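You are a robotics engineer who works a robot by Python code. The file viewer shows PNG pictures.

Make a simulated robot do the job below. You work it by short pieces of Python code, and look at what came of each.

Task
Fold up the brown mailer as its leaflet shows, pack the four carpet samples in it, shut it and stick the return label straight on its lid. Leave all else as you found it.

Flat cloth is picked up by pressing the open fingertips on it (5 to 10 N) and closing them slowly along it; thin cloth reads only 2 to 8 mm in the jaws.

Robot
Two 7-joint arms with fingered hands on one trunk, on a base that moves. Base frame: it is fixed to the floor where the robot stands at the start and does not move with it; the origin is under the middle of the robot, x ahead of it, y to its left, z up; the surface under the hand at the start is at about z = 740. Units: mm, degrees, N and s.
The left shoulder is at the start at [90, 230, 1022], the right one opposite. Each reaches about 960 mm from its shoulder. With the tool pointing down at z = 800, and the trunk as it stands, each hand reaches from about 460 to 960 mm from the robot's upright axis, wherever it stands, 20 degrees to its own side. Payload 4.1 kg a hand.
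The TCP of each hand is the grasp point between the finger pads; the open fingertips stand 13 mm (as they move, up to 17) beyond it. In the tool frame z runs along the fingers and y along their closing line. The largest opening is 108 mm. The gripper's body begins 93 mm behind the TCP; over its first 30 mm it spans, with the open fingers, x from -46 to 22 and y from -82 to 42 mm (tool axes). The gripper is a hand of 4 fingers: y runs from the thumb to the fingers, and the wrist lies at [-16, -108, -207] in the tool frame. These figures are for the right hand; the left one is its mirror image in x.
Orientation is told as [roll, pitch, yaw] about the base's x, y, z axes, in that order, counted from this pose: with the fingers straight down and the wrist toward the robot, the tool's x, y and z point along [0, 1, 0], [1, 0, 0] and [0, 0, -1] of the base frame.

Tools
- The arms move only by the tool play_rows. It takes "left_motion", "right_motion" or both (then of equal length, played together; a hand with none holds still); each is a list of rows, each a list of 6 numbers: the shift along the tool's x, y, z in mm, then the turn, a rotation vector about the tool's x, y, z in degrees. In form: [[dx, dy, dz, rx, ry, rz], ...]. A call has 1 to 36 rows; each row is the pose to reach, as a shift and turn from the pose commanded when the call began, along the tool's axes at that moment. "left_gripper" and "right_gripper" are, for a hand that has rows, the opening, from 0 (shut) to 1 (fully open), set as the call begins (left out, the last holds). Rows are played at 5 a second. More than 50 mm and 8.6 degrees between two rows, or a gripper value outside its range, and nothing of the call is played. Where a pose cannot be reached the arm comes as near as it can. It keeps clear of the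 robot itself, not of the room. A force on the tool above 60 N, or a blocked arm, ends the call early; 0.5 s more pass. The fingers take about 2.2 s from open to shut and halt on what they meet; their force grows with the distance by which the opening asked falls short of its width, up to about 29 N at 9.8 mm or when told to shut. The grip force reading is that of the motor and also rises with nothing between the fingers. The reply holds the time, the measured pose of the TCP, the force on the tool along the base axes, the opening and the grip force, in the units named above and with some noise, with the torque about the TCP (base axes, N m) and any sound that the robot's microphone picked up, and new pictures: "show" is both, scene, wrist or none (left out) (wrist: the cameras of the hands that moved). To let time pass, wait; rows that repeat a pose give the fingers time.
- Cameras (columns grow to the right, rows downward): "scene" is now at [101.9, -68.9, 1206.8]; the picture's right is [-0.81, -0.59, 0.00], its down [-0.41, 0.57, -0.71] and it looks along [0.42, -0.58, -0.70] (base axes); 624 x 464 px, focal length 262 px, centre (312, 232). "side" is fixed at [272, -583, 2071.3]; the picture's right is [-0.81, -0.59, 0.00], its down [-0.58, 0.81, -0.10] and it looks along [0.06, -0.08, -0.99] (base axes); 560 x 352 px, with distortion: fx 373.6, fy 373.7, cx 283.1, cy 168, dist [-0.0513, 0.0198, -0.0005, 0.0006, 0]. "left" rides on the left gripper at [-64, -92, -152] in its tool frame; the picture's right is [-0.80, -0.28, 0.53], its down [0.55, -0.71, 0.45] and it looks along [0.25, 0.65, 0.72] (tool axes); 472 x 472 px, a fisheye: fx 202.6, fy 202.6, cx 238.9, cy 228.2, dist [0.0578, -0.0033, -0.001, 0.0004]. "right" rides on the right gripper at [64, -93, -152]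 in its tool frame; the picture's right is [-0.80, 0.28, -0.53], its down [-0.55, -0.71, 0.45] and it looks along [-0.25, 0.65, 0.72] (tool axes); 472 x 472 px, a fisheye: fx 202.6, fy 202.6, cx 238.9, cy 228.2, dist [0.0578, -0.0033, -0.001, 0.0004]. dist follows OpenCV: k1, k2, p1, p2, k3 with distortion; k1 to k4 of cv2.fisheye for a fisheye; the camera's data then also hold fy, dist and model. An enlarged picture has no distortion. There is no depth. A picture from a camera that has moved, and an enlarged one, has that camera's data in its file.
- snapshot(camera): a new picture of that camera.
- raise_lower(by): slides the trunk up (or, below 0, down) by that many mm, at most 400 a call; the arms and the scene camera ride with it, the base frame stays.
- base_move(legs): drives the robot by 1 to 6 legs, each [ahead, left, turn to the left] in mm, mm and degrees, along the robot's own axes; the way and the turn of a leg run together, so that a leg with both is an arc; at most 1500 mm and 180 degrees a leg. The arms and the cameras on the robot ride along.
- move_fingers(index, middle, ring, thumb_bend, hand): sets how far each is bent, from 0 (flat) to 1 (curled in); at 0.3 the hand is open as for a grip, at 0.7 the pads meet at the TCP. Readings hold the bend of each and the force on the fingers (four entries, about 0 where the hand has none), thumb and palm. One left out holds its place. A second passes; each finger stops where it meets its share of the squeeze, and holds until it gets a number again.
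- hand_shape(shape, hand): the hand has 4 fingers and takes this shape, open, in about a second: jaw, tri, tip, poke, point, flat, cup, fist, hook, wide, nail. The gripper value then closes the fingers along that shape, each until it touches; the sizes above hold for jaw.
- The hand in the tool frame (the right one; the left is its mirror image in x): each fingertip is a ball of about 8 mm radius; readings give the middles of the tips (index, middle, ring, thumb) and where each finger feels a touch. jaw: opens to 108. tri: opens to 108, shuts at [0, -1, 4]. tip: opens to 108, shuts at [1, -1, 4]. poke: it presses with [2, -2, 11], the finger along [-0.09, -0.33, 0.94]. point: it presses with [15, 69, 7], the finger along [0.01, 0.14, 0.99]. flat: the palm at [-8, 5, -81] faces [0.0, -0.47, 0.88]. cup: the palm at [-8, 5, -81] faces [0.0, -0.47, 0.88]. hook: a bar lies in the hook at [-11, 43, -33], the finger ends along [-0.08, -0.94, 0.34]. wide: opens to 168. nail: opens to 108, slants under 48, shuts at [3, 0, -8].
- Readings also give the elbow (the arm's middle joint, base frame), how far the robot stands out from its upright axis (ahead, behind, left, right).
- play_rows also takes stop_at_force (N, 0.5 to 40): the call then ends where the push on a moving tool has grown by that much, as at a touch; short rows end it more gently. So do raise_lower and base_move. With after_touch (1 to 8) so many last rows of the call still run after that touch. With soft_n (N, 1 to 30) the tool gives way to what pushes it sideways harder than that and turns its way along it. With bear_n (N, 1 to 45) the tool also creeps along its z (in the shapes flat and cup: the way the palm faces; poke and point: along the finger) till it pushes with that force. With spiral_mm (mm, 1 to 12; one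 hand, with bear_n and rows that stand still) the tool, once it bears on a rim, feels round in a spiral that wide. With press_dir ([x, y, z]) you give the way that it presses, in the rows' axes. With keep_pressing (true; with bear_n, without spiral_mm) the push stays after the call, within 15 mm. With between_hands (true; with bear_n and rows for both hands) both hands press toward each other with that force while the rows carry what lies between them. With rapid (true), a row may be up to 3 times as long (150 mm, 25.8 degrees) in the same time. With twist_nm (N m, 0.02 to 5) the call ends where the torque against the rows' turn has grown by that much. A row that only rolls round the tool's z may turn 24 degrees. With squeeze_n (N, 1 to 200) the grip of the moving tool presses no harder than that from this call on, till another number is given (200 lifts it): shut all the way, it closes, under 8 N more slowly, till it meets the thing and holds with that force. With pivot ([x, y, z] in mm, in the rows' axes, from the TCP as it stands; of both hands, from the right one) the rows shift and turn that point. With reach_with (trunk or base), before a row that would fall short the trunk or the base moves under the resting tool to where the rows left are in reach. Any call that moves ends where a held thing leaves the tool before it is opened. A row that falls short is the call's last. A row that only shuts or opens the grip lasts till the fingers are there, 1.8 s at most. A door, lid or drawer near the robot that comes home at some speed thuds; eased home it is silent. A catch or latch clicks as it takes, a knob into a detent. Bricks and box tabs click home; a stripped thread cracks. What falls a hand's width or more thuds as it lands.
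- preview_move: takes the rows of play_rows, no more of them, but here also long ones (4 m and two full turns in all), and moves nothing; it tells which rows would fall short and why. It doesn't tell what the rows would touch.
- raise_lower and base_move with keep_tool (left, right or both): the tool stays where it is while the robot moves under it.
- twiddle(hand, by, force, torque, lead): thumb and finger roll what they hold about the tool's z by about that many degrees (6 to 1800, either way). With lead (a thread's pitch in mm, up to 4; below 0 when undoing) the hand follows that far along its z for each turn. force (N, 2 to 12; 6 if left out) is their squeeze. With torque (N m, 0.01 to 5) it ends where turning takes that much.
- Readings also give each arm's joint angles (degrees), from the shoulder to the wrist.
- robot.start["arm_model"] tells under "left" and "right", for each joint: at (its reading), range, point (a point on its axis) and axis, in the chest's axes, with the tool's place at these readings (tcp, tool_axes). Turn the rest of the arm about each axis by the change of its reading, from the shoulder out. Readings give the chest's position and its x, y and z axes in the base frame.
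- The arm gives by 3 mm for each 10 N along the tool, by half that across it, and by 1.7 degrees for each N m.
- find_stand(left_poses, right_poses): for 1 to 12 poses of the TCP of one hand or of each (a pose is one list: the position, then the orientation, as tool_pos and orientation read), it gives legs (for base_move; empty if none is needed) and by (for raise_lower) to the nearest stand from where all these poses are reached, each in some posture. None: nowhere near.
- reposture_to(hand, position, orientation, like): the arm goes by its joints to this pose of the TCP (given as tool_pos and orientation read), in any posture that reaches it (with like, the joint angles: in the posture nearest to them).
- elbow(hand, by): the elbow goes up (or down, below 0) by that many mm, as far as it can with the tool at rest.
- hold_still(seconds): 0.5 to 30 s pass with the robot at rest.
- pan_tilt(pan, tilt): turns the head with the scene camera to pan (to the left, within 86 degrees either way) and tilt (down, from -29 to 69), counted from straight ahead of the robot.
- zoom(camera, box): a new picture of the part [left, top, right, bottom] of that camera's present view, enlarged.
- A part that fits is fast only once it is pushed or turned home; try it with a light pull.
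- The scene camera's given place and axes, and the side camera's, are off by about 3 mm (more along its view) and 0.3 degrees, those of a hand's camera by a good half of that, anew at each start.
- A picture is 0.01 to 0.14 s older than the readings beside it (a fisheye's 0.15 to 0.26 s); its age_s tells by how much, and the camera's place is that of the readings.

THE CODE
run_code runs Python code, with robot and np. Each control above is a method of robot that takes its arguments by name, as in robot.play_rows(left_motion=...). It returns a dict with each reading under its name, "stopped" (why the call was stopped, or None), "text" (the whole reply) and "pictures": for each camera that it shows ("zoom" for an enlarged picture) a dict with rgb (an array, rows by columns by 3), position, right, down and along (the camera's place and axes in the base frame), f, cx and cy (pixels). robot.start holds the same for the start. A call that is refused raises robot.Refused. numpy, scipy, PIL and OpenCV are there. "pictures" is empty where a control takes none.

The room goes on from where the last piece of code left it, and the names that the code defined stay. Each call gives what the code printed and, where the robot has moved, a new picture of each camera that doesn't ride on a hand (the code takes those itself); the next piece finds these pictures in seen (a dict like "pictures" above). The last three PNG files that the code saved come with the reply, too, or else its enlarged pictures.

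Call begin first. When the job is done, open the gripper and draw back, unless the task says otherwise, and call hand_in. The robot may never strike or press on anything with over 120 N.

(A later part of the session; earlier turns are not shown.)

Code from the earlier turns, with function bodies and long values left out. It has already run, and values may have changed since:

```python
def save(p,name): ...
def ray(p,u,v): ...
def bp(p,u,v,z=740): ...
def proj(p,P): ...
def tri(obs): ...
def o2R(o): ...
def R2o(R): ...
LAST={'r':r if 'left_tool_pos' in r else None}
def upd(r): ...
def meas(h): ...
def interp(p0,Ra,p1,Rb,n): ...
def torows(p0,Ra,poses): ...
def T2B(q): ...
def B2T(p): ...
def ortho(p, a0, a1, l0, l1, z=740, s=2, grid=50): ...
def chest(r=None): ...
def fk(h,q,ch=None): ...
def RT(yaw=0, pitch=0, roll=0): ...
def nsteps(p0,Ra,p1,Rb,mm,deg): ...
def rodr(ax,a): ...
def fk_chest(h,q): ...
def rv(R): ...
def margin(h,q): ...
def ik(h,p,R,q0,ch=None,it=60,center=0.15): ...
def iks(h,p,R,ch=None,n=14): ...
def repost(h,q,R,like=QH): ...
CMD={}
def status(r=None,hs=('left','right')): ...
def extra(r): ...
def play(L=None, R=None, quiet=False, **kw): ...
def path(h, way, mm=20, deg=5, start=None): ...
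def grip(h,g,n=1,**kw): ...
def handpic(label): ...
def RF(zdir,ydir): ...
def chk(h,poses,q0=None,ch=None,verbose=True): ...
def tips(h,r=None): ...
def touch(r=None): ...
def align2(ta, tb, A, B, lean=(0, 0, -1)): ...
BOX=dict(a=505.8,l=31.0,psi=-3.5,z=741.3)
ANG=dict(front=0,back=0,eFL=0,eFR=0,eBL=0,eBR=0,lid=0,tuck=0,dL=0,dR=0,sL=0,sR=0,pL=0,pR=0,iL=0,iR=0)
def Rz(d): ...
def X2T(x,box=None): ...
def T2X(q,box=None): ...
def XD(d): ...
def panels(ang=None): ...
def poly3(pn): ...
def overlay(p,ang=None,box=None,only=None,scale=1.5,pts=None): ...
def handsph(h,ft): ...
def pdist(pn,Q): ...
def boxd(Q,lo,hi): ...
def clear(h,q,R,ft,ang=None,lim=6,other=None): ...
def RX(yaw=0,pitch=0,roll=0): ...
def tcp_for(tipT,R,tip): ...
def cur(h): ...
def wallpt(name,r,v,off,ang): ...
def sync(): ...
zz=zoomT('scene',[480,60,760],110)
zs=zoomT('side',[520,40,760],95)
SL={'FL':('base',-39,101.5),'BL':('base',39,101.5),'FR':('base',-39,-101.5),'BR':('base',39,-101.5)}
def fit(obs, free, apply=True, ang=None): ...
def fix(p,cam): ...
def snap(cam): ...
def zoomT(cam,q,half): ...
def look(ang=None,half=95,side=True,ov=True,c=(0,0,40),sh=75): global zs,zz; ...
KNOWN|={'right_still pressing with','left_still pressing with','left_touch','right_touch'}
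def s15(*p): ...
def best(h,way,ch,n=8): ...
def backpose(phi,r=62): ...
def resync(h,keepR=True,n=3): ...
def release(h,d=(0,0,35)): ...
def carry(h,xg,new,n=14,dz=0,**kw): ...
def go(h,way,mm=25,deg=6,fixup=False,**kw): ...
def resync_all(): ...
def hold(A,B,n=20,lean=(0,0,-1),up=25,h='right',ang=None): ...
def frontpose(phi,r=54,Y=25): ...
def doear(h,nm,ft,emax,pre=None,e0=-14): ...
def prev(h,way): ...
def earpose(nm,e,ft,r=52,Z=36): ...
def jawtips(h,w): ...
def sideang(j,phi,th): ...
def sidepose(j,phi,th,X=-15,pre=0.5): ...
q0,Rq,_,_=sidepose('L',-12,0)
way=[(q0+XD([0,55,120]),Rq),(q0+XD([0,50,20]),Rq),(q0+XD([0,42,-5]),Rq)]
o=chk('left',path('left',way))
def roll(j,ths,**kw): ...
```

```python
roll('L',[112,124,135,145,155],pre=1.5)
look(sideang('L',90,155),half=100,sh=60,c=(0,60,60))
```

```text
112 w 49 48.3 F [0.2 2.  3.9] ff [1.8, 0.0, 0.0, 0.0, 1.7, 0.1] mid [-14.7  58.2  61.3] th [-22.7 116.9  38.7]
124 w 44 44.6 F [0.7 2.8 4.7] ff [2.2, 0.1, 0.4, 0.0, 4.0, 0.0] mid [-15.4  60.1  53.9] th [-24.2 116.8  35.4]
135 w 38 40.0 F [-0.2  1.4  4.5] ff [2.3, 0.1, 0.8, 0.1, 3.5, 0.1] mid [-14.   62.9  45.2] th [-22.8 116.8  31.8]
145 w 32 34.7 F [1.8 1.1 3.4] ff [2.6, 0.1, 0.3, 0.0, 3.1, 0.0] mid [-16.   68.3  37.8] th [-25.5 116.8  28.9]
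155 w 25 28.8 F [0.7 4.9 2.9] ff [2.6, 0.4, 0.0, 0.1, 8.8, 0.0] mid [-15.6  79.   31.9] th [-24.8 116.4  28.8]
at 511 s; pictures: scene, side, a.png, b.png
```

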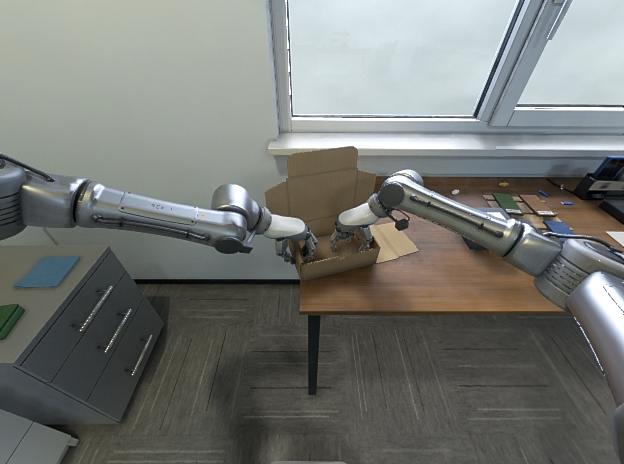

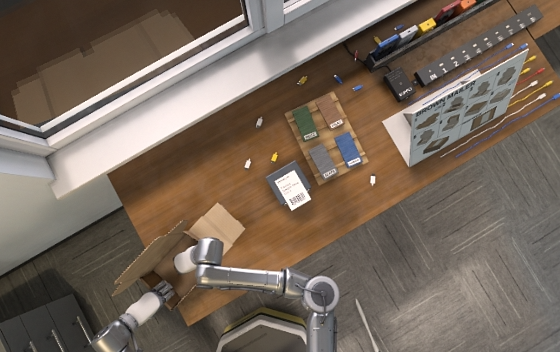

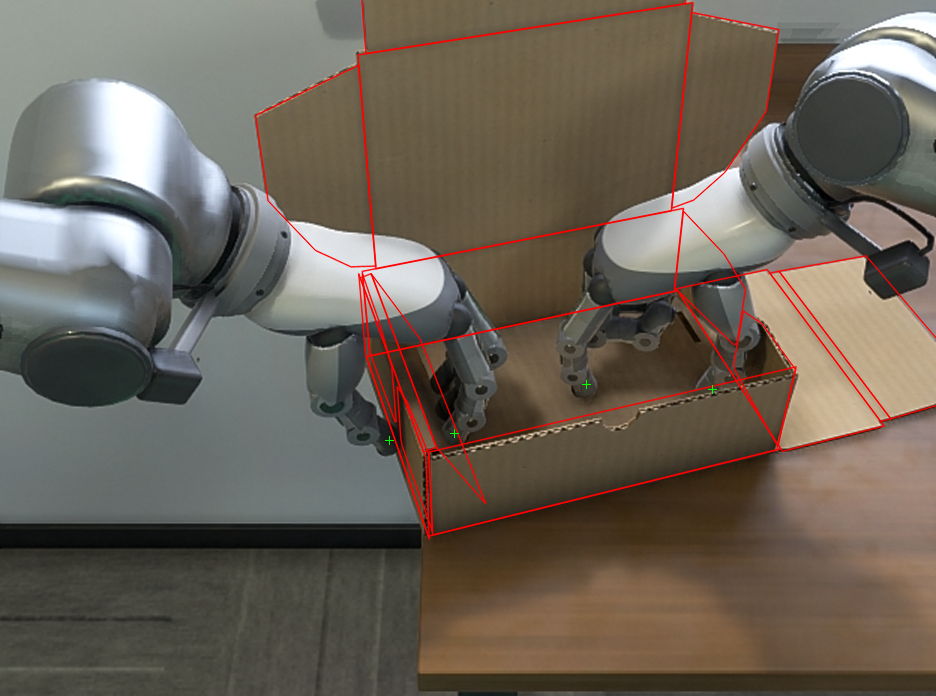

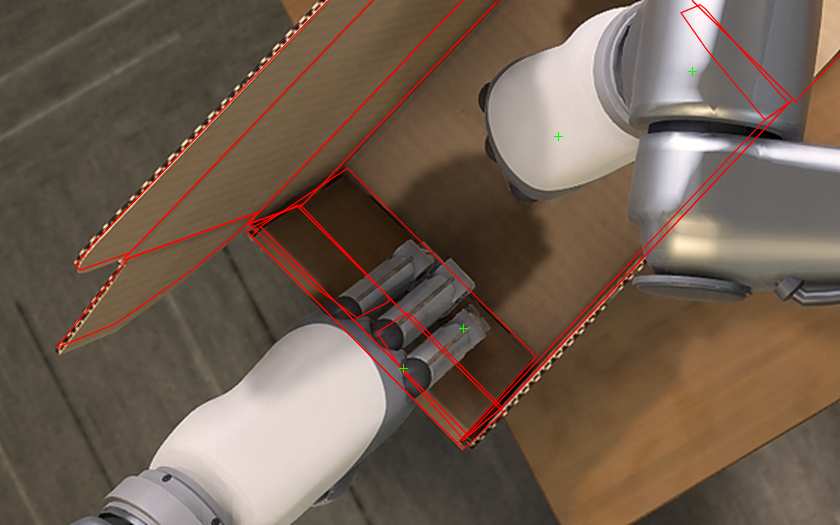

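```python
roll('L',[165,173,180],pre=0.5)
r=grip('left',0.0,3); print(r['text'])
look(sideang('L',90,180),half=100,sh=60,c=(0,60,60))
```

```text
165 w 19 23.7 F [-0.3 -0.3  6.8] ff [9.5, 4.3, 0.7, 0.0, 14.1, 0.0] mid [-14.3  80.7  32.3] th [-24.4 114.4  28.8]
173 w 14 21.6 F [ 2.2 -5.4  9.9] ff [15.2, 7.1, 2.6, 0.0, 18.2, 0.0] mid [-15.   83.2  31.8] th [-24.5 114.6  30.6]
180 w 9 20.8 F [ 0.  -7.9 10.1] ff [17.8, 8.2, 4.1, 0.0, 19.9, 0.1] mid [-14.7  83.4  31.8] th [-24.2 114.8  31. ]
L [421.1  86.5 774.6] F [ 3.5 -7.   9.4] w 20.5 ff [17.4, 9.0, 3.9, 0.0, 20.2, 0.0] q [84, 52, -99, 112, 76, -22, 12]
time: 514.9
left_tool_pos: [417.9, -101.0, 774.6]
left_orientation: [0.4, -5.0, -97.2]
left_force: [0.2, -7.8, 9.4]
left_mean force: [-0.19, -7.59, 9.48]
left_wrist_torque: [-0.25, 0.07, 0.06]
left_width: 20.5
left_finger_force: 28.7
left_shape: jaw
left_bend: [0.63, 0.64, 0.64, 0.62]
left_finger forces: [17.4, 9.0, 3.9, 0.0, 20.2, 0.0]
left_fingertips: [[-9.9, 17.7, 3.8], [9.0, 16.6, 2.6], [26.9, 17.8, -0.2], [0.4, -14.5, 1.0]]
left_touch: [[-9.6, 13.0, 5.6], [9.3, 12.9, 5.2], [27.1, 10.0, 0.7], [0.4, -8.7, 1.7]]
left_joint angles: [84.3, 52.0, -98.8, 112.1, 75.6, -22.3, 11.7]
left_elbow: [415.0, 337.2, 1113.4]
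right_tool_pos: [409.0, -248.5, 755.9]
right_orientation: [-0.2, -0.4, 58.8]
right_force: [-2.0, 1.0, 21.4]
right_mean force: [-1.11, 0.3, 21.14]
right_still pressing with: 22
right_wrist_torque: [-0.52, 0.37, 0.01]
right_width: 61.3
right_finger_force: 0.2
right_shape: tip
right_bend: [0.48, 0.94, 0.96, 0.46]
right_finger forces: [3.1, 0.1, 0.0, 0.1, 18.2, 0.0]
right_fingertips: [[1.2, 37.3, 4.7], [-8.3, -4.1, -52.0], [-27.4, -7.0, -60.7], [-4.3, -38.8, 2.1]]
right_touch: [[4.2, 39.6, 13.3], -, -, [-0.2, -42.8, 12.1]]
right_joint angles: [58.2, 44.8, -54.7, 93.9, 91.2, -62.2, -32.7]
right_elbow: [33.2, -438.9, 965.8]
left joints allow a turn about the tool's z of: [0.0, 0.0]
trunk travel left (down, up): [-578.0, 362.0]
robot x, y, heading: [-149.0, 123.1, -24.8]
stands out: [719.0, 289.0, 507.0, 514.0]
chest position: [-146.7, 121.8, 1071.9]
chest axes: [[0.9087, -0.4174, -0.0017], [0.4174, 0.9087, 0.0005], [0.0013, -0.0012, 1.0]]
head pan, tilt: [0.1, 41.9]
at 515 s; pictures: scene, side, a.png, b.png
```

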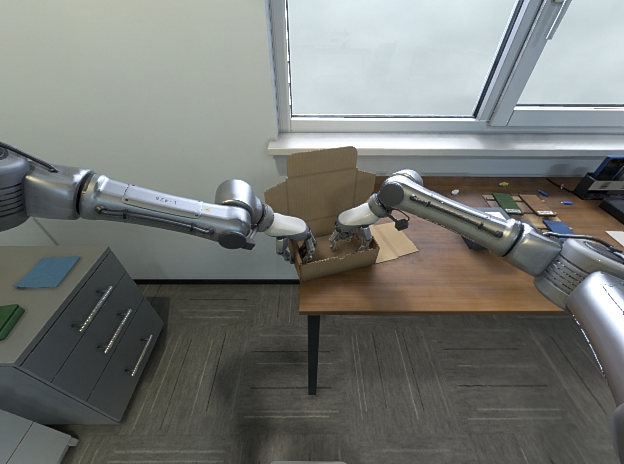

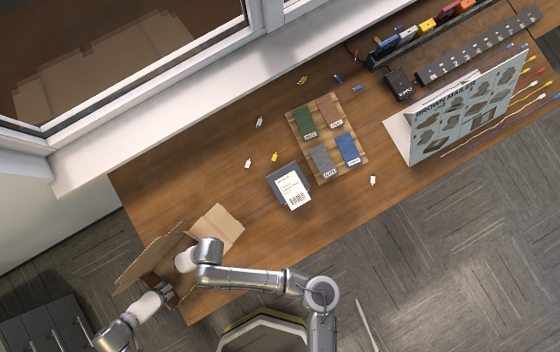

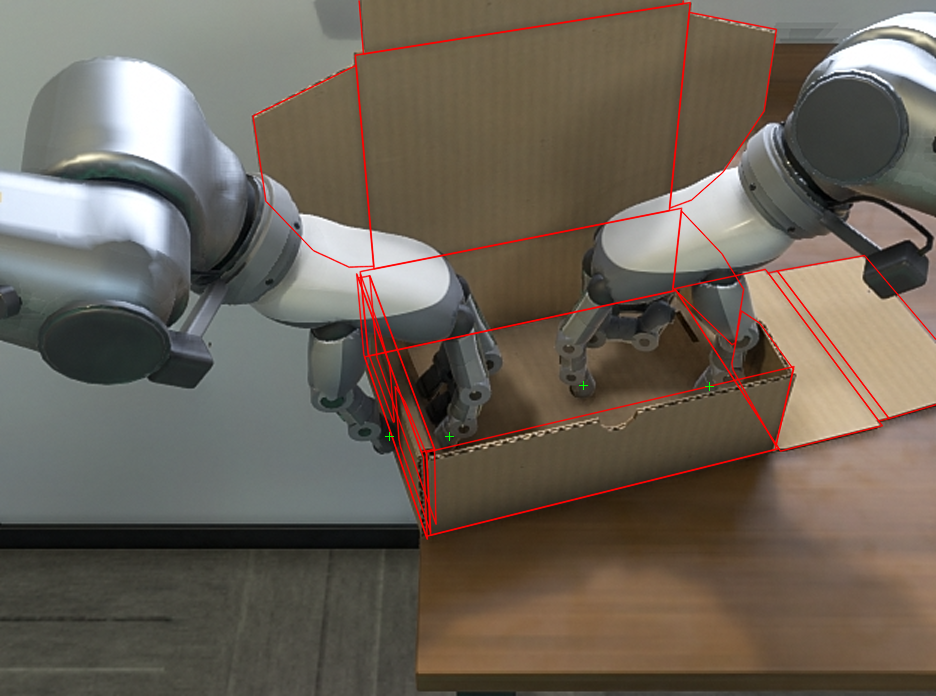

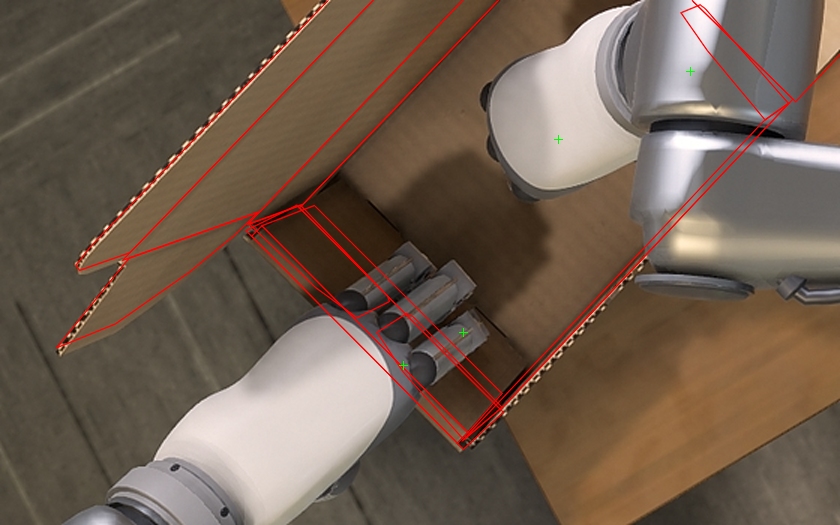

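```python
def wz(cam,x,half=45):
    base=snap(cam); u,v=proj(base,T2B(X2T(x)))[0]
    u=min(max(u,half),472-half); v=min(max(v,half),472-half)
    return robot.zoom(camera=cam,box=[int(u-half),int(v-half),int(u+half),int(v+half)])['pictures']['zoom']
z1=wz('right',[-20,95,20],60); save(z1,'a.png')
z2=zoomT('side',X2T([20,95,10]),47); save(z2,'b.png')
z3=wz('left',[-60,100,50],70); save(z3,'c.png')
```

```text
at 515 s; pictures: a.png, b.png, c.png
```

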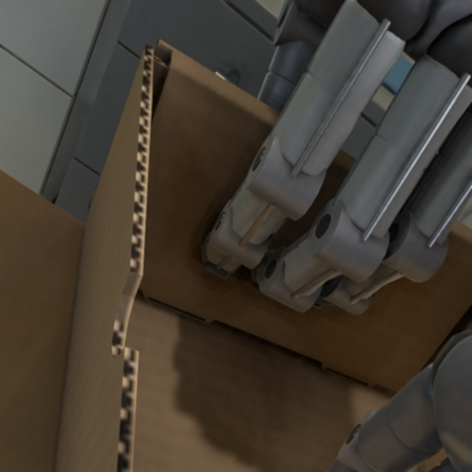

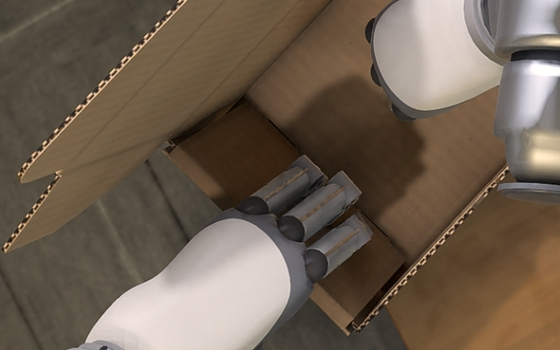

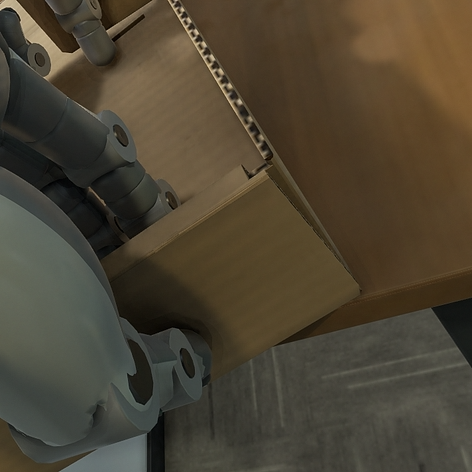

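```python
print([T2X(B2T(bp(z2,u,v,741.3+z))) for u,v,z in[(246,97,5),(405,265,5),(164,148,68),(348,334,68),(176,146,68),(355,322,68)]])
def FX(h,r=None):
    r=r or LAST['r']; f=r.get(h+'_mean force',r[h+'_force']); return Rz(BOX['psi']).T@B2T(f)
def nudge(h,dX,n=3,dR=None,**kw):
    p,R=CMD[h]; tgt=(p+T2B(XD(dX)),R if dR is None else dR@R)
    r=play(**{h[0].upper():[tgt]*n},quiet=True,**kw); tp=T2X(tips(h))
    print(dX,'w',r[h+'_width'],'F',FX(h),'ff',r[h+'_finger forces'],'mid',tp[1],'th',tp[3]); return r
for d in ([0,-1.5,2],[0,-1,2],[0,0,2],[0,0,2]): nudge('left',d)
```

```text
[array([69.3, 79.3,  5. ]), array([-70.5,  83. ,   5. ]), array([ 74.6, 109.2,  68. ]), array([-75.7, 109.5,  68. ]), array([ 70.4, 103.7,  68. ]), array([-74. , 102.1,  68. ])]
[0, -1.5, 2] w 21.4 F [ 3.1 -6.5  5.8] ff [15.3, 8.4, 3.4, 0.0, 19.5, 0.0] mid [-15.   83.5  32.5] th [-25.2 115.8  30.3]
[0, -1, 2] w 20.8 F [ 2.6 -3.3  1.9] ff [14.0, 7.1, 2.8, 0.1, 20.0, 0.1] mid [-14.9  83.3  32.6] th [-25.1 115.7  30.6]
[0, 0, 2] w 18.8 F [ 2.7 -3.   0. ] ff [14.1, 7.3, 2.0, 0.1, 20.3, 0.0] mid [-17.1  86.2  34.8] th [-25.3 116.5  32.3]
[0, 0, 2] w 14.5 F [ 1.4 -2.8 -0. ] ff [12.9, 8.3, 1.9, 0.0, 20.4, 0.0] mid [-16.   86.7  33.3] th [-25.5 115.3  31.7]
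at 519 s; pictures: scene, side
```

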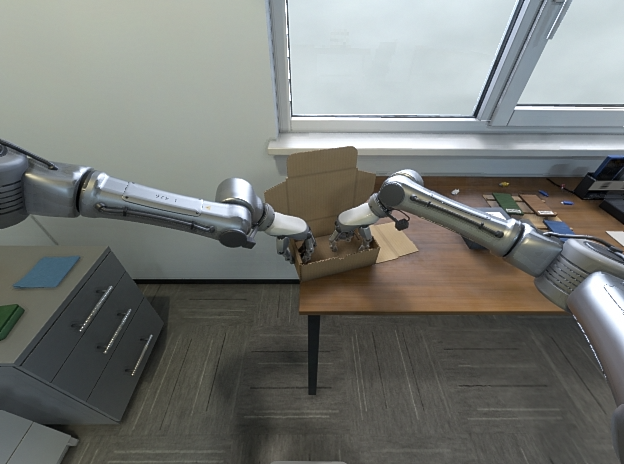

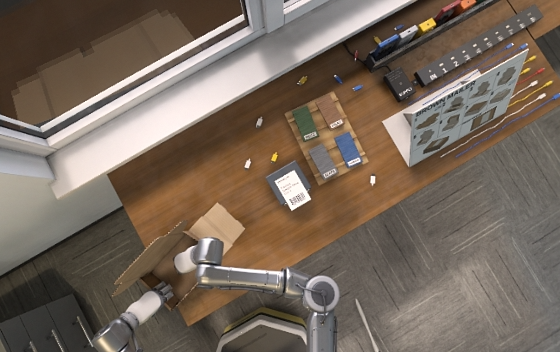

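```python
nudge('left',[0,0,0],n=8); nudge('left',[0,0,1.5],n=8); r=nudge('left',[0,0,0],n=8)
z1=wz('right',[-20,95,20],60); save(z1,'a.png')
z2=zoomT('side',X2T([20,95,10]),47); save(z2,'b.png')
z3=wz('left',[-60,100,50],70); save(z3,'c.png'); status()
```

```text
[0, 0, 0] w 11.3 F [ 0.9 -0.8  0.1] ff [9.7, 6.0, 1.4, 0.0, 19.9, 0.0] mid [-17.8  93.3  35.6] th [-27.  114.1  32.9]
  !! off target left [-0.8  2.2 -5.8]
[0, 0, 1.5] w 9.5 F [2.6 1.2 0.3] ff [11.0, 7.4, 2.0, 0.0, 21.5, 0.0] mid [-14.7  94.2  33.5] th [-26.5 114.7  31.5]
  !! off target left [-0.9  2.2 -5.7]
[0, 0, 0] w 9.4 F [2.1 1.7 0. ] ff [11.2, 7.0, 1.9, 0.0, 21.7, 0.1] mid [-14.9  94.2  33.6] th [-26.6 114.8  31.6]
L [419.1  90.4 776.2] F [ 1.2  2.3 -0.2] w 9.4 ff [11.2, 7.0, 1.9, 0.0, 21.7, 0.1] q [85, 52, -99, 113, 77, -23, 11]
R [476.8 -50.3 755.3] F [-2.8 -1.5 23.2] w 61.4 ff [8.2, 0.0, 0.1, 0.0, 14.6, 0.0] q [58, 45, -54, 94, 92, -62, -33]
at 526 s; pictures: scene, side, a.png, b.png, c.png
```

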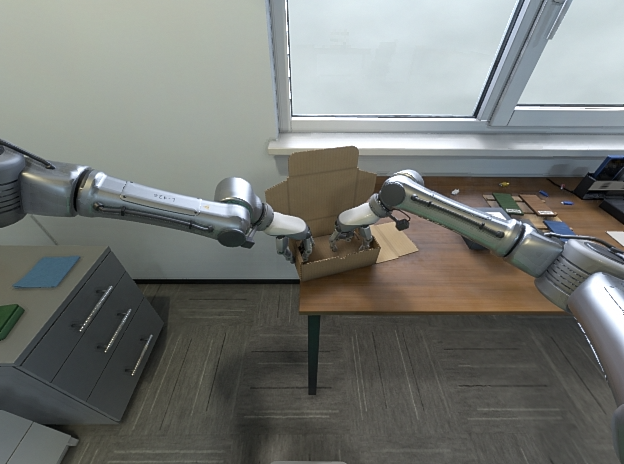

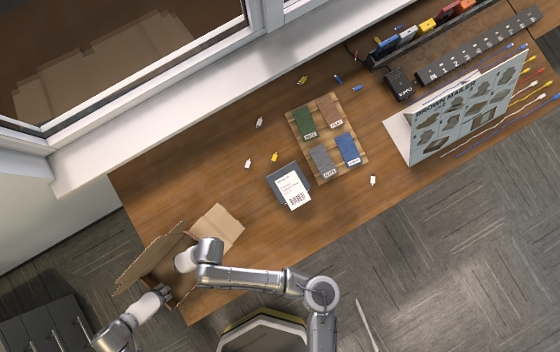

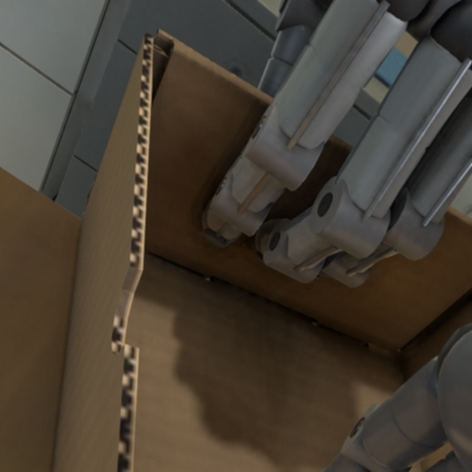

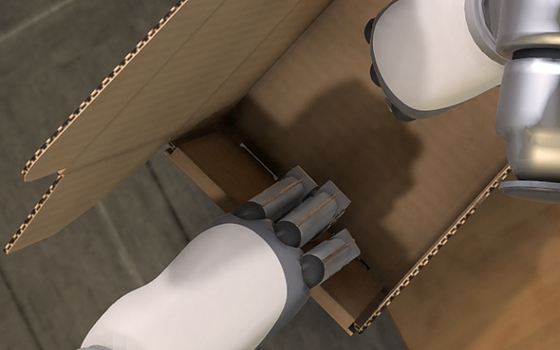

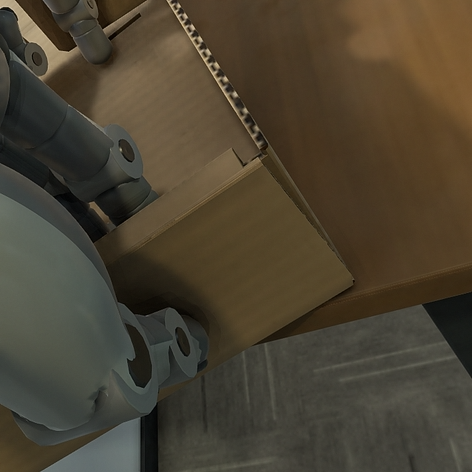

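```python
CMD['left']=meas('left')
r=nudge('left',[0,0,-1.5],n=4); r=nudge('left',[0,0,-1],n=4); print([k for k in r if k not in KNOWN])
r=nudge('left',[0,-3,1.5],n=3,left_gripper=0.2)
r=nudge('left',[0,-6,0],n=4,left_gripper=0.35); print(touch())
z1=wz('right',[-20,95,20],60); save(z1,'a.png')
z2=zoomT('side',X2T([20,95,10]),47); save(z2,'b.png')
```

```text
[0, 0, -1.5] w 9.0 F [2.6 1.3 0.2] ff [11.2, 7.0, 2.0, 0.0, 21.6, 0.0] mid [-16.   93.8  34. ] th [-27.7 114.3  32. ]
[0, 0, -1] w 8.9 F [2.6 1.4 0.1] ff [11.2, 7.3, 2.0, 0.0, 21.7, 0.1] mid [-17.4  93.9  33.9] th [-27.7 114.3  32. ]
[]
  >> heard: click, click, click, click, click, click
[0, -3, 1.5] w 22.1 F [-0.   0.6 -0.5] ff [0.0, 0.1, 0.1, 0.0, 0.0, 0.0] mid [-17.1  84.4  34.8] th [-24.9 119.9  33.6]
[0, -6, 0] w 37.2 F [ 0.1  0.2 -0.2] ff [0.1, 0.0, 0.1, 0.0, 0.1, 0.0] mid [-17.3  69.7  36. ] th [-25.  123.1  32.1]
{'right': [[4.8, 38.7, 12.5], None, None, [0.3, -43.2, 12.5]]}
at 532 s; pictures: scene, side, a.png, b.png
```

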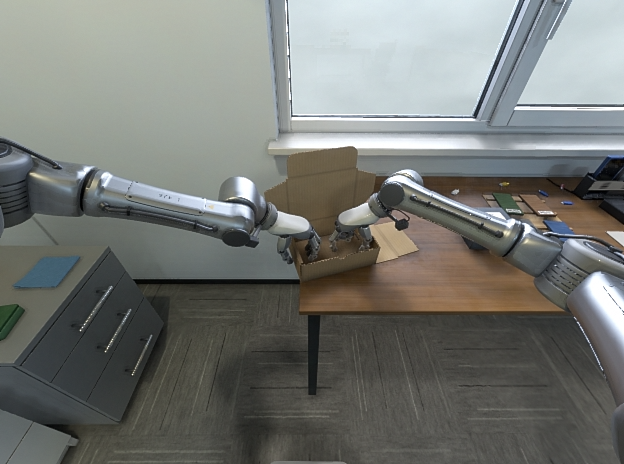

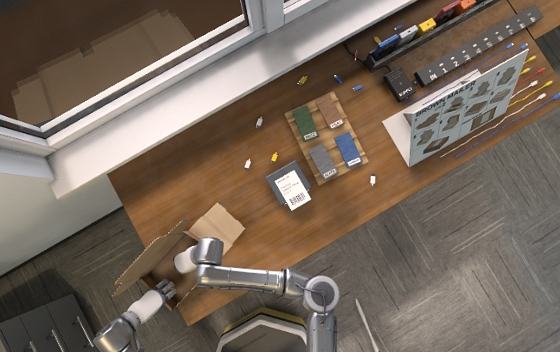

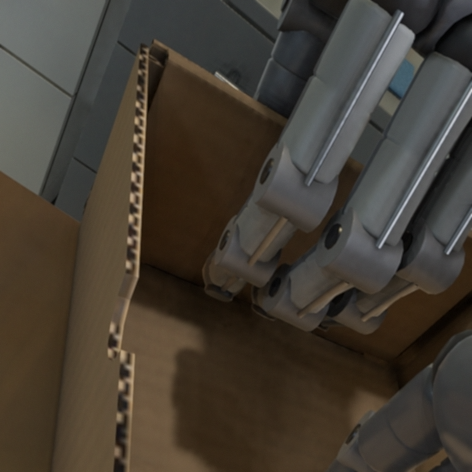

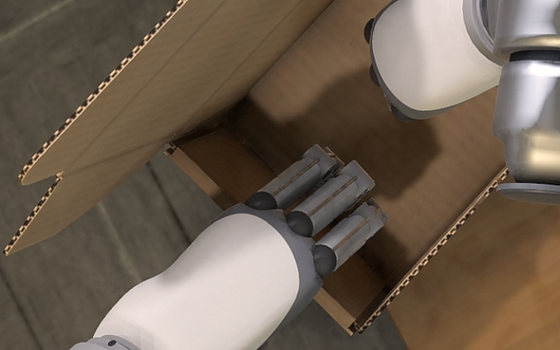

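```python
ANG.update(sideang('L',90,180)); ANG.update(back=89,eFL=90,eBL=90)
release('right',(0,0,115)); go('right',([400,-380,980],RT(55,-5)),quiet=True)
resync('left')
Rg=RX(-90,-3); qg=X2T([-12,104.5,38])
go('left',(qg,Rg),mm=5,deg=2,fixup=True)
grip('left',0.0,5,squeeze_n=20); print(touch())
b1=dict(BOX,a=378,l=-85,psi=-23); x0=T2X(B2T(CMD['left'][0]))
prev('left',[(X2T(x0,b1),Rz(b1['psi']-BOX['psi'])@CMD['left'][1])])
look(half=120,sh=90)
```

```text
>> stopped in row 4 (right hand): the held thing left the tool; the commanded pose is now the measured one
STOPPED: stopped in row 4 (right hand): the held thing left the tool; the commanded pose is now the measured one
L [431.4  96.1 778.7] F [ 0.9  0.3 -0.2] w 37.6 ff [0.0, 0.1, 0.4, 0.0, 0.0, 0.1] q [86, 52, -99, 110, 83, -24, 6]
L [432.6  94.5 778.8] F [ 0.4 -0.2 -1. ] w 8.5 ff [8.2, 7.4, 0.0, 0.0, 15.5, 0.0] q [87, 52, -99, 110, 85, -24, 4]
{'left': [[-8.2, 3.8, 2.3], [9.9, 5.1, 4.4], None, [-0.8, -5.3, 1.9]]}
every row is in reach
at 547 s; pictures: scene, side, a.png, b.png
```

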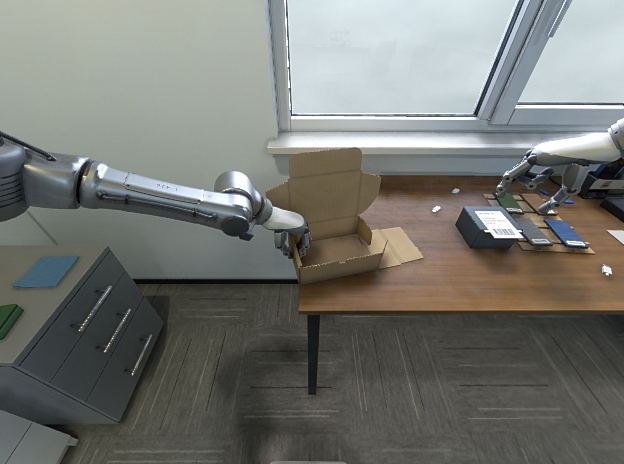

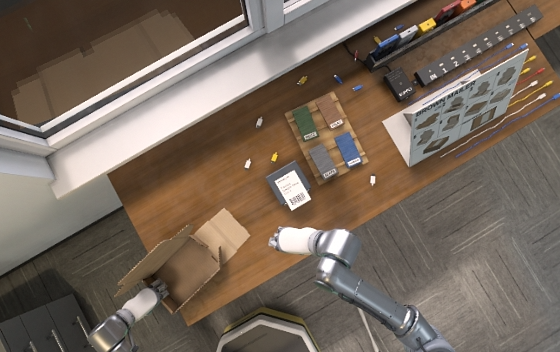

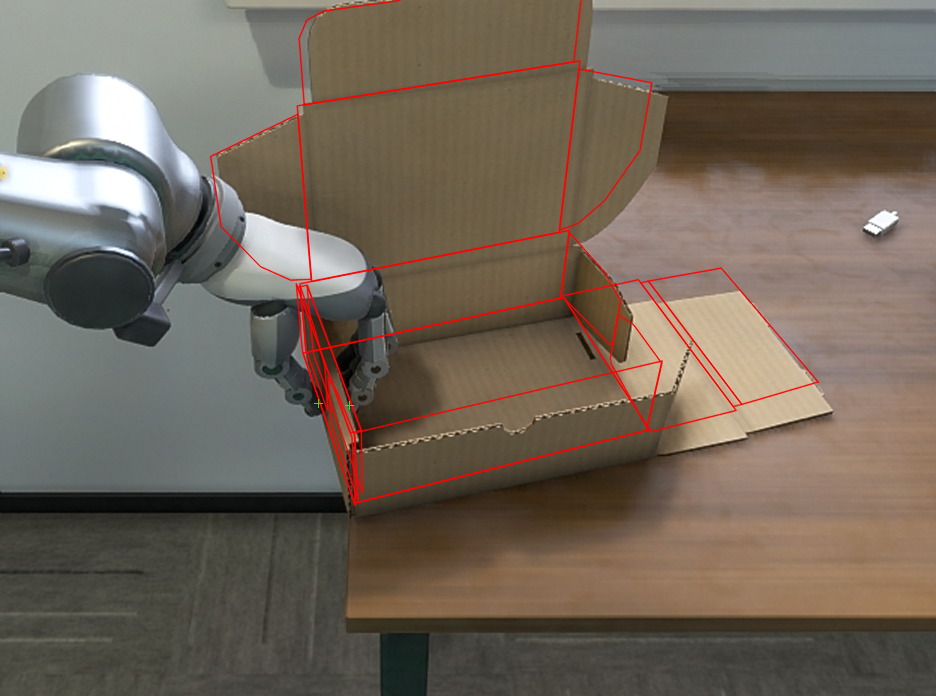

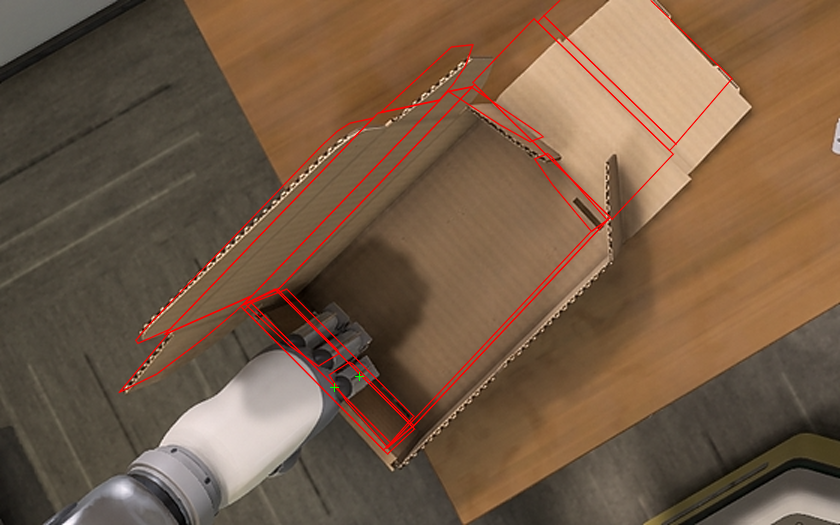

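```python
def release(h,d=(0,0,35)):
    p,R=meas(h); CMD[h]=(p,R); tgt=B2T(p)+np.array(d)
    for i in range(4):
        r=go(h,(tgt,R),mm=10,quiet=True)
        if not r['stopped']: break
    else: raise RuntimeError('release blocked')
    resync(h)
def must(r):
    if r['stopped']: raise RuntimeError(r['stopped'])
    return r
fit([(zs,SL['FR'],s15(587,213)),(zz,SL['BR'],s15(585,346)),(zs,('iR',66,-69),s15(751,107)),(zz,('iR',66,-69),s15(832,412)),(zz,('iR',66,69),s15(735,293)),(zs,('sL',68,-76),s15(394,470)),(zs,('eFR',69,50),s15(609,158)),(zs,('eBR',69,50),s15(553,161))],['a','l','psi','eFR','eBR'],ang={'eFR':50})
print(T2X(tips('left')))
b1=dict(a=378,l=-85,psi=-23)
r=carry('left',None,b1,n=24,dz=2)
look(half=140,sh=100)
```

```text
{'a': 458.0, 'l': -4.3, 'psi': 15.4, 'eFR': 47.6, 'eBR': 76.7} res [0, 1, -1, 0, 1, 1, 1, -2, 2, -3, 0, 1, 0, 1, -1, -1]
[[ -6.9  92.9  35.1]
 [ 12.   92.6  34.4]
 [ 30.7  86.   38.7]
 [  0.4 112.4  34.3]]
L [418.1  10.4 779.5] F [ 0.5 -0.2 -0.3] w 7.2 ff [8.8, 6.3, 1.1, 0.0, 16.4, 0.0] q [81, 35, -79, 88, 119, -55, -55]
at 553 s; pictures: scene, side, a.png, b.png
```

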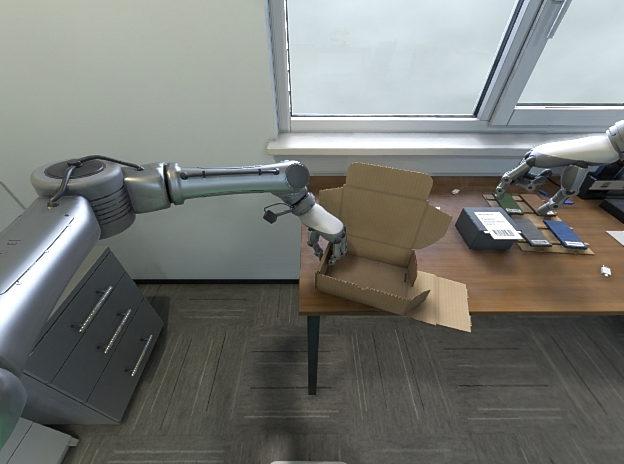

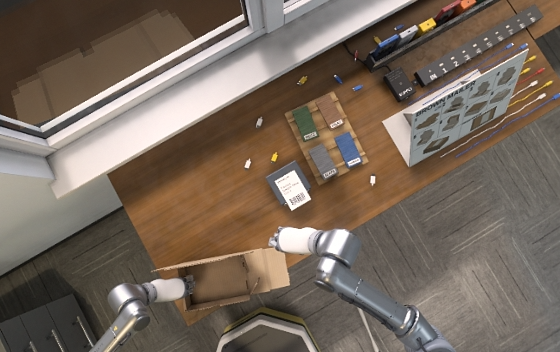

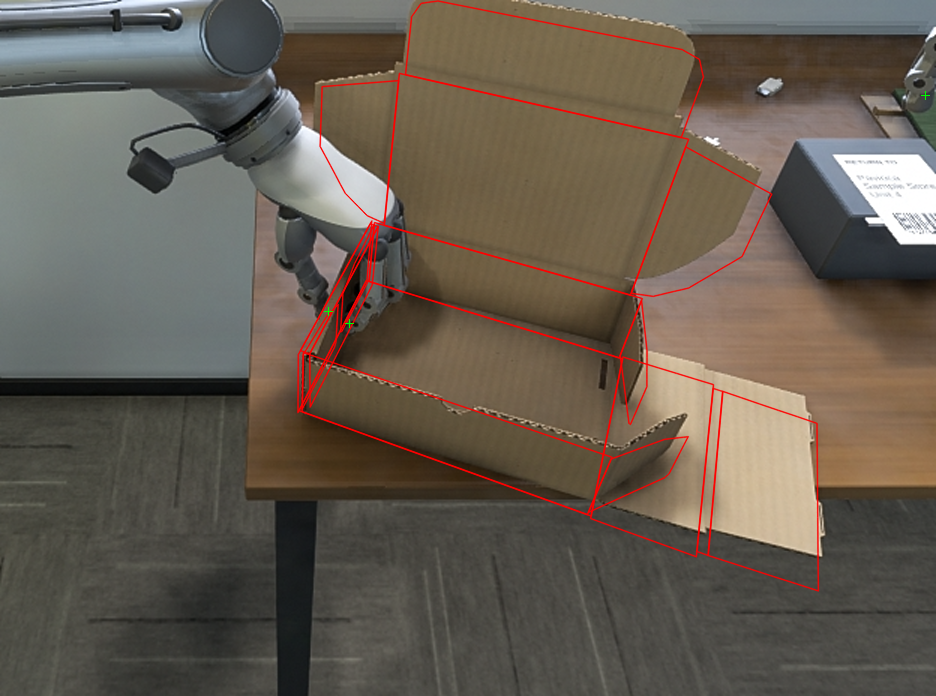

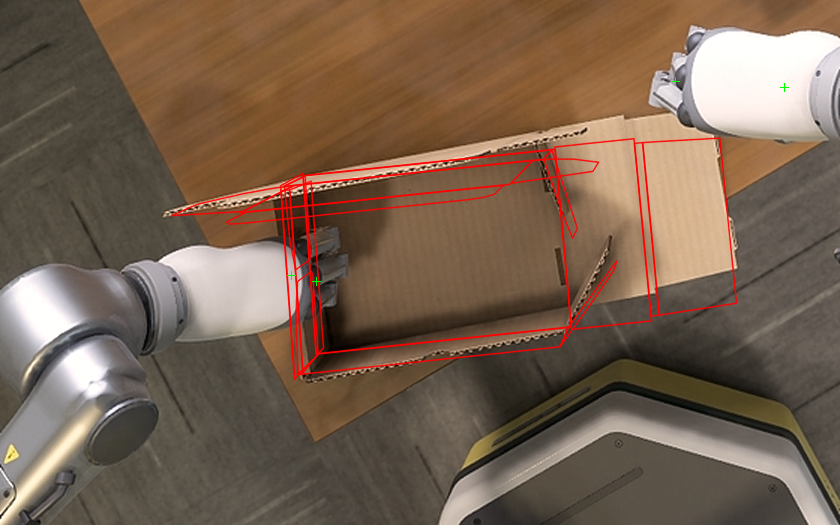

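```python
must(grip('left',0.33,4,squeeze_n=200))
release('left',(-10,5,100)); must(go('left',([350,170,960],RT(-60,-5)),quiet=True)); must(go('right',([380,-420,1000],RT(45,-10)),quiet=True))
r=upd(robot.base_move(legs=[[-90,-165,0]])); print(r['stopped'],B2T([*r['robot x, y, heading'][:2],0])); resync_all()
BOX.update(a=385,l=-84,psi=-19)
look(half=120,sh=90)
```

```text
L [418.1  10.1 779.3] F [-0.7 -0.6 -0.1] w 35.3 ff [0.0, 0.1, 0.0, 0.1, 0.0, 0.0] q [81, 35, -79, 88, 119, -55, -55]
None [-278.1 -118.3    0. ]
at 567 s; pictures: scene, side, a.png, b.png
```

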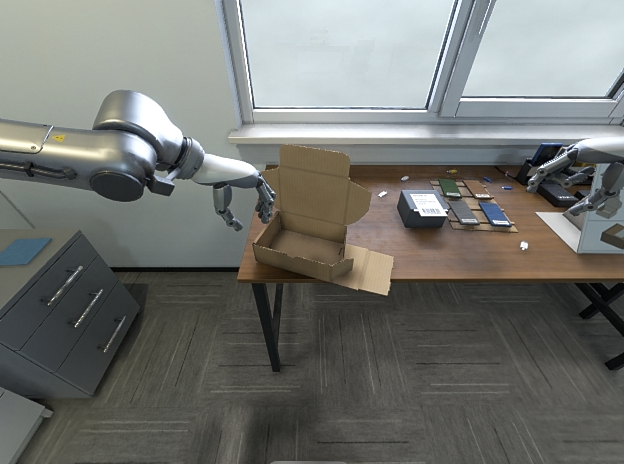

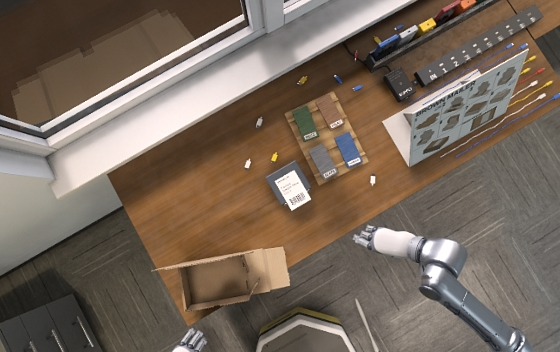

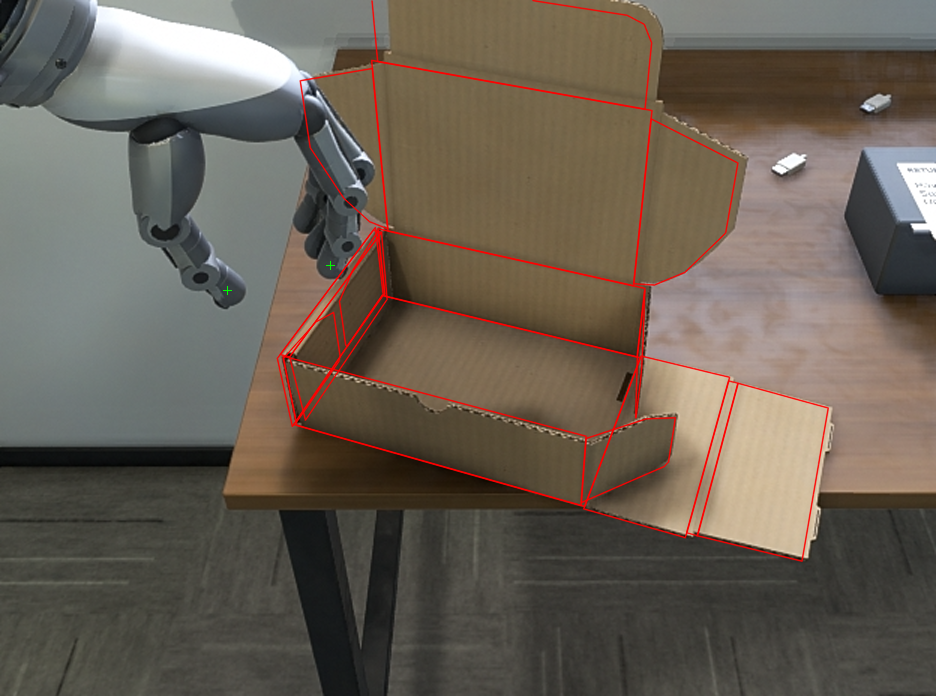

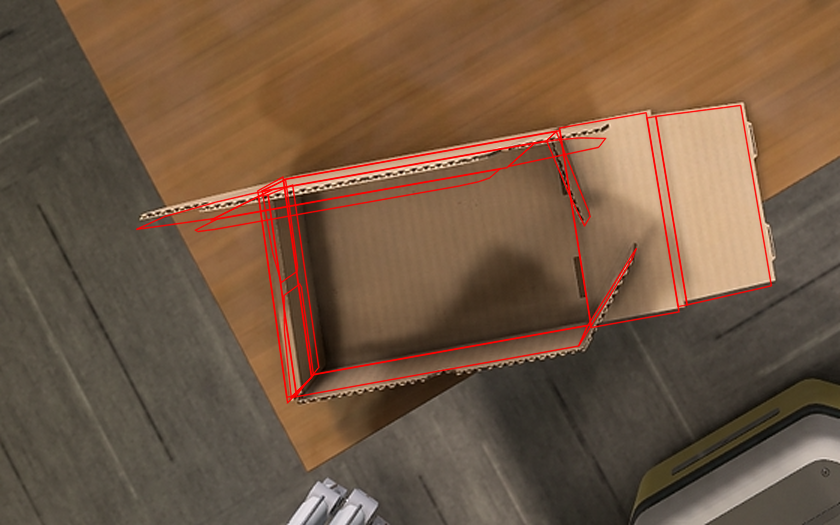

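```python
fit([(zs,SL['FR'],s15(579,277)),(zz,SL['BR'],s15(625,387)),(zs,('iR',66,-69),s15(775,281)),(zs,('iR',66,69),s15(743,101)),(zz,('iR',66,-69),s15(807,558)),(zz,('iR',66,69),s15(832,407)),(zs,('sL',68,-76),s15(290,402)),(zs,('eFR',69,50),s15(636,245)),(zs,('eBR',69,50),s15(585,222)),(zs,('front',68,-105.5),s15(585,348)),(zs,('dR',58,117),s15(607,127)),(zs,('dL',58,117),s15(141,217)),(zz,('dR',58,117),s15(747,158)),(zz,('lid',143,-97),s15(661,102))],['a','l','psi','eFR','eBR','front','back','dL','dR'])
upd(robot.hand_shape(shape='tip',hand='left')); grip('left',0.55,2,quiet=True); ftLt=np.array(LAST['r']['left_fingertips'])
upd(robot.hand_shape(shape='point',hand='right')); ftRp=np.array(LAST['r']['right_fingertips'])
qh,Rh=align2(ftLt[3],ftLt[0],X2T([-22,76,8.5]),X2T([0,8,8.5]))
print(clear('left',qh,Rh,ftLt,lim=10)); ok=prev('left',[(qh+[0,0,110],Rh),(qh,Rh)])
for nm in('eFR','eBR'):
    q,R=earpose(nm,25,ftRp)
    ok&=prev('right',[(q+XD([0,-40,60]),R)]+[earpose(nm,e,ftRp) for e in(25,45,90,126)])
if ok: hold((-22,76),(0,8),h='left',up=110,n=22)
look(half=120,sh=90)
```

```text
{'a': 384.7, 'l': -88.4, 'psi': -18.8, 'eFR': 51.3, 'eBR': 79.2, 'front': 90.9, 'back': 86.3, 'dL': 2.3, 'dR': -0.4} res [1, 0, 0, 0, 1, 0, 1, 0, 1, 1, 1, 0, 2, -1, -3, 5, 0, -1, -1, -4, -4, 2, 0, 0, 0, -2, 1, 0]
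base/index2:0 base/thumb2:0 eFL/thumb1:6 eFL/thumb2:7 sL/thumb1:9 sL/thumb2:9 pL/thumb1:4 pL/thumb2:6 iL/thumb1:2 iL/thumb2:2 table/index2:2 table/thumb2:2
every row is in reach
every row is in reach
every row is in reach
hold [385.7 -45.1 752.8] base/index2:0 base/thumb2:0 pL/thumb1:5 iL/thumb1:2 iL/thumb2:2 table/index2:2 table/thumb2:2
L [388.9 -48.  754.1] F [-1.9  3.1 19.8] w 54.7 ff [7.5, 0.0, 0.0, 0.0, 12.8, 0.1] q [79, 45, -85, 89, 114, -44, -43]
at 581 s; pictures: scene, side, a.png, b.png
```

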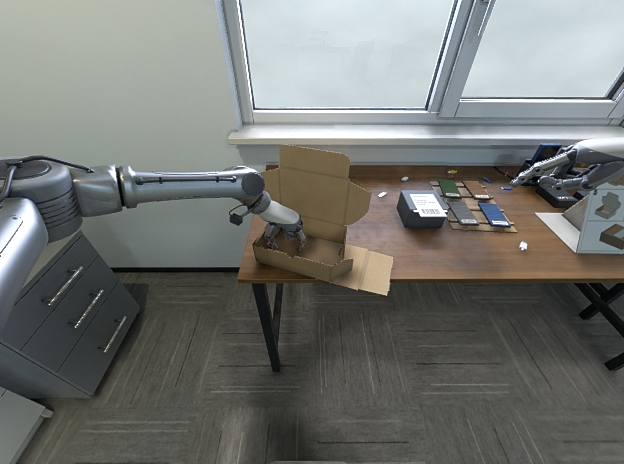

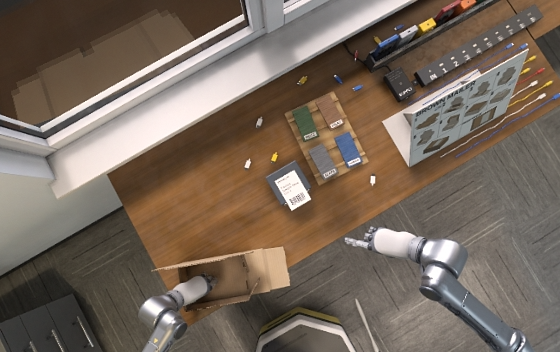

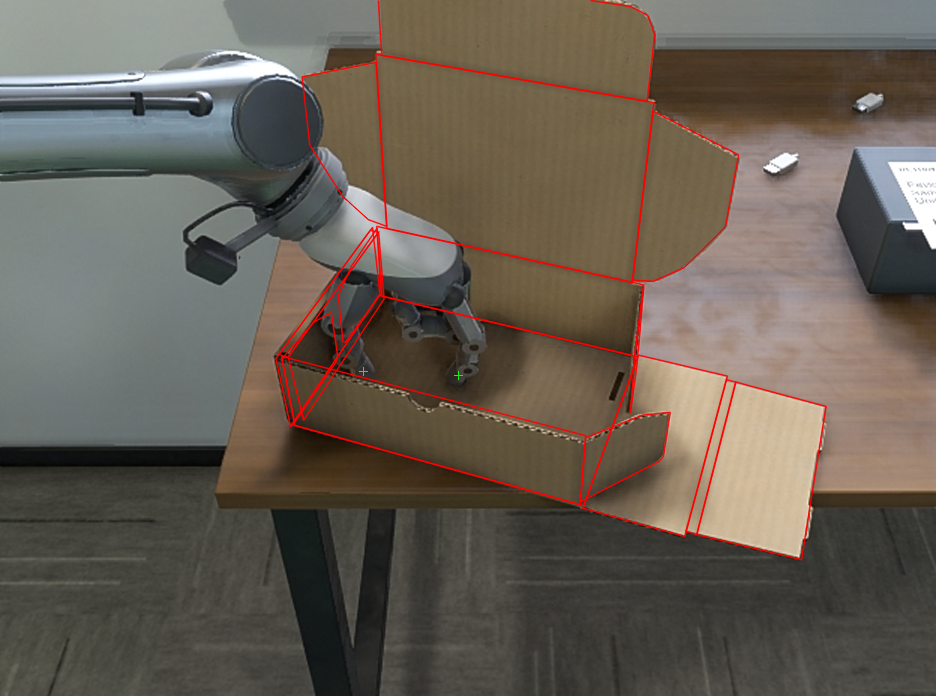

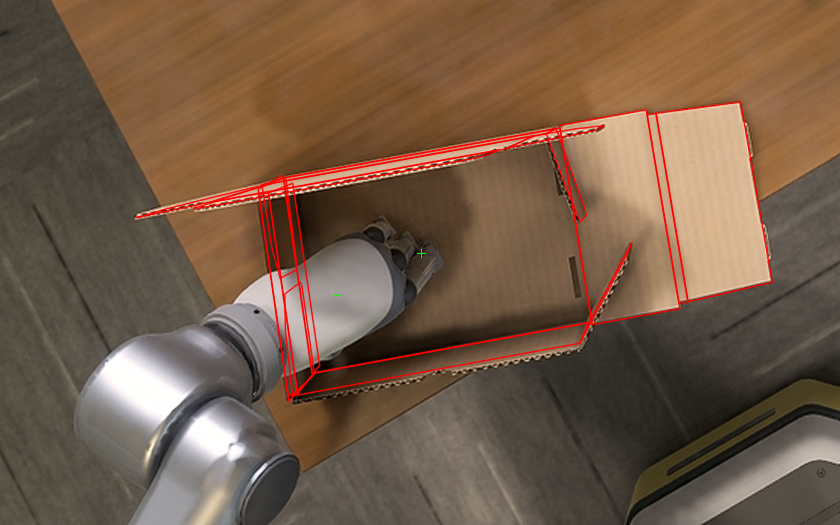

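```python
ANG['front']=88
doear('right','eFR',ftRp,126,e0=28); ANG['eFR']=85
doear('right','eBR',ftRp,129,e0=58); ANG['eBR']=85
look(half=120,sh=70)
```

```text
R [ 312.4 -222.3  765.4] F [-0.5 -0.5  0.6] w 103.4 ff [0.9, 0.1, 0.0, 0.1, 0.0, 0.1] q [43, 57, -55, 121, 59, -43, 10]
{'left': [[-2.9, 35.1, 12.5], None, None, [-0.2, -42.2, 11.7]], 'right': [[20.5, 71.7, 5.4], None, None, None]}
R [ 266.1 -348.1  813.6] F [ 0.6 -0.1  0.3] w 103.4 ff [0.0, 0.0, 0.1, 0.0, 0.0, 0.0] q [34, 80, -48, 132, 67, -32, 11]
R [ 357.8 -237.9  764.1] F [-0.6 -0.1  0. ] w 0.2 ff [1.1, 0.1, 0.0, 0.0, 0.1, 0.0] q [44, 54, -54, 116, 53, -45, 18]
{'left': [[-3.4, 35.0, 12.9], None, None, [-0.5, -41.9, 11.7]], 'right': [[10.3, 73.8, 6.0], None, None, None]}
R [ 309.9 -362.3  812.9] F [-0.9  0.  -0.7] w 0.2 ff [0.1, 0.0, 0.0, 0.0, 0.0, 0.1] q [38, 78, -48, 126, 72, -33, 7]
at 609 s; pictures: scene, side, c.png, a.png, b.png
```

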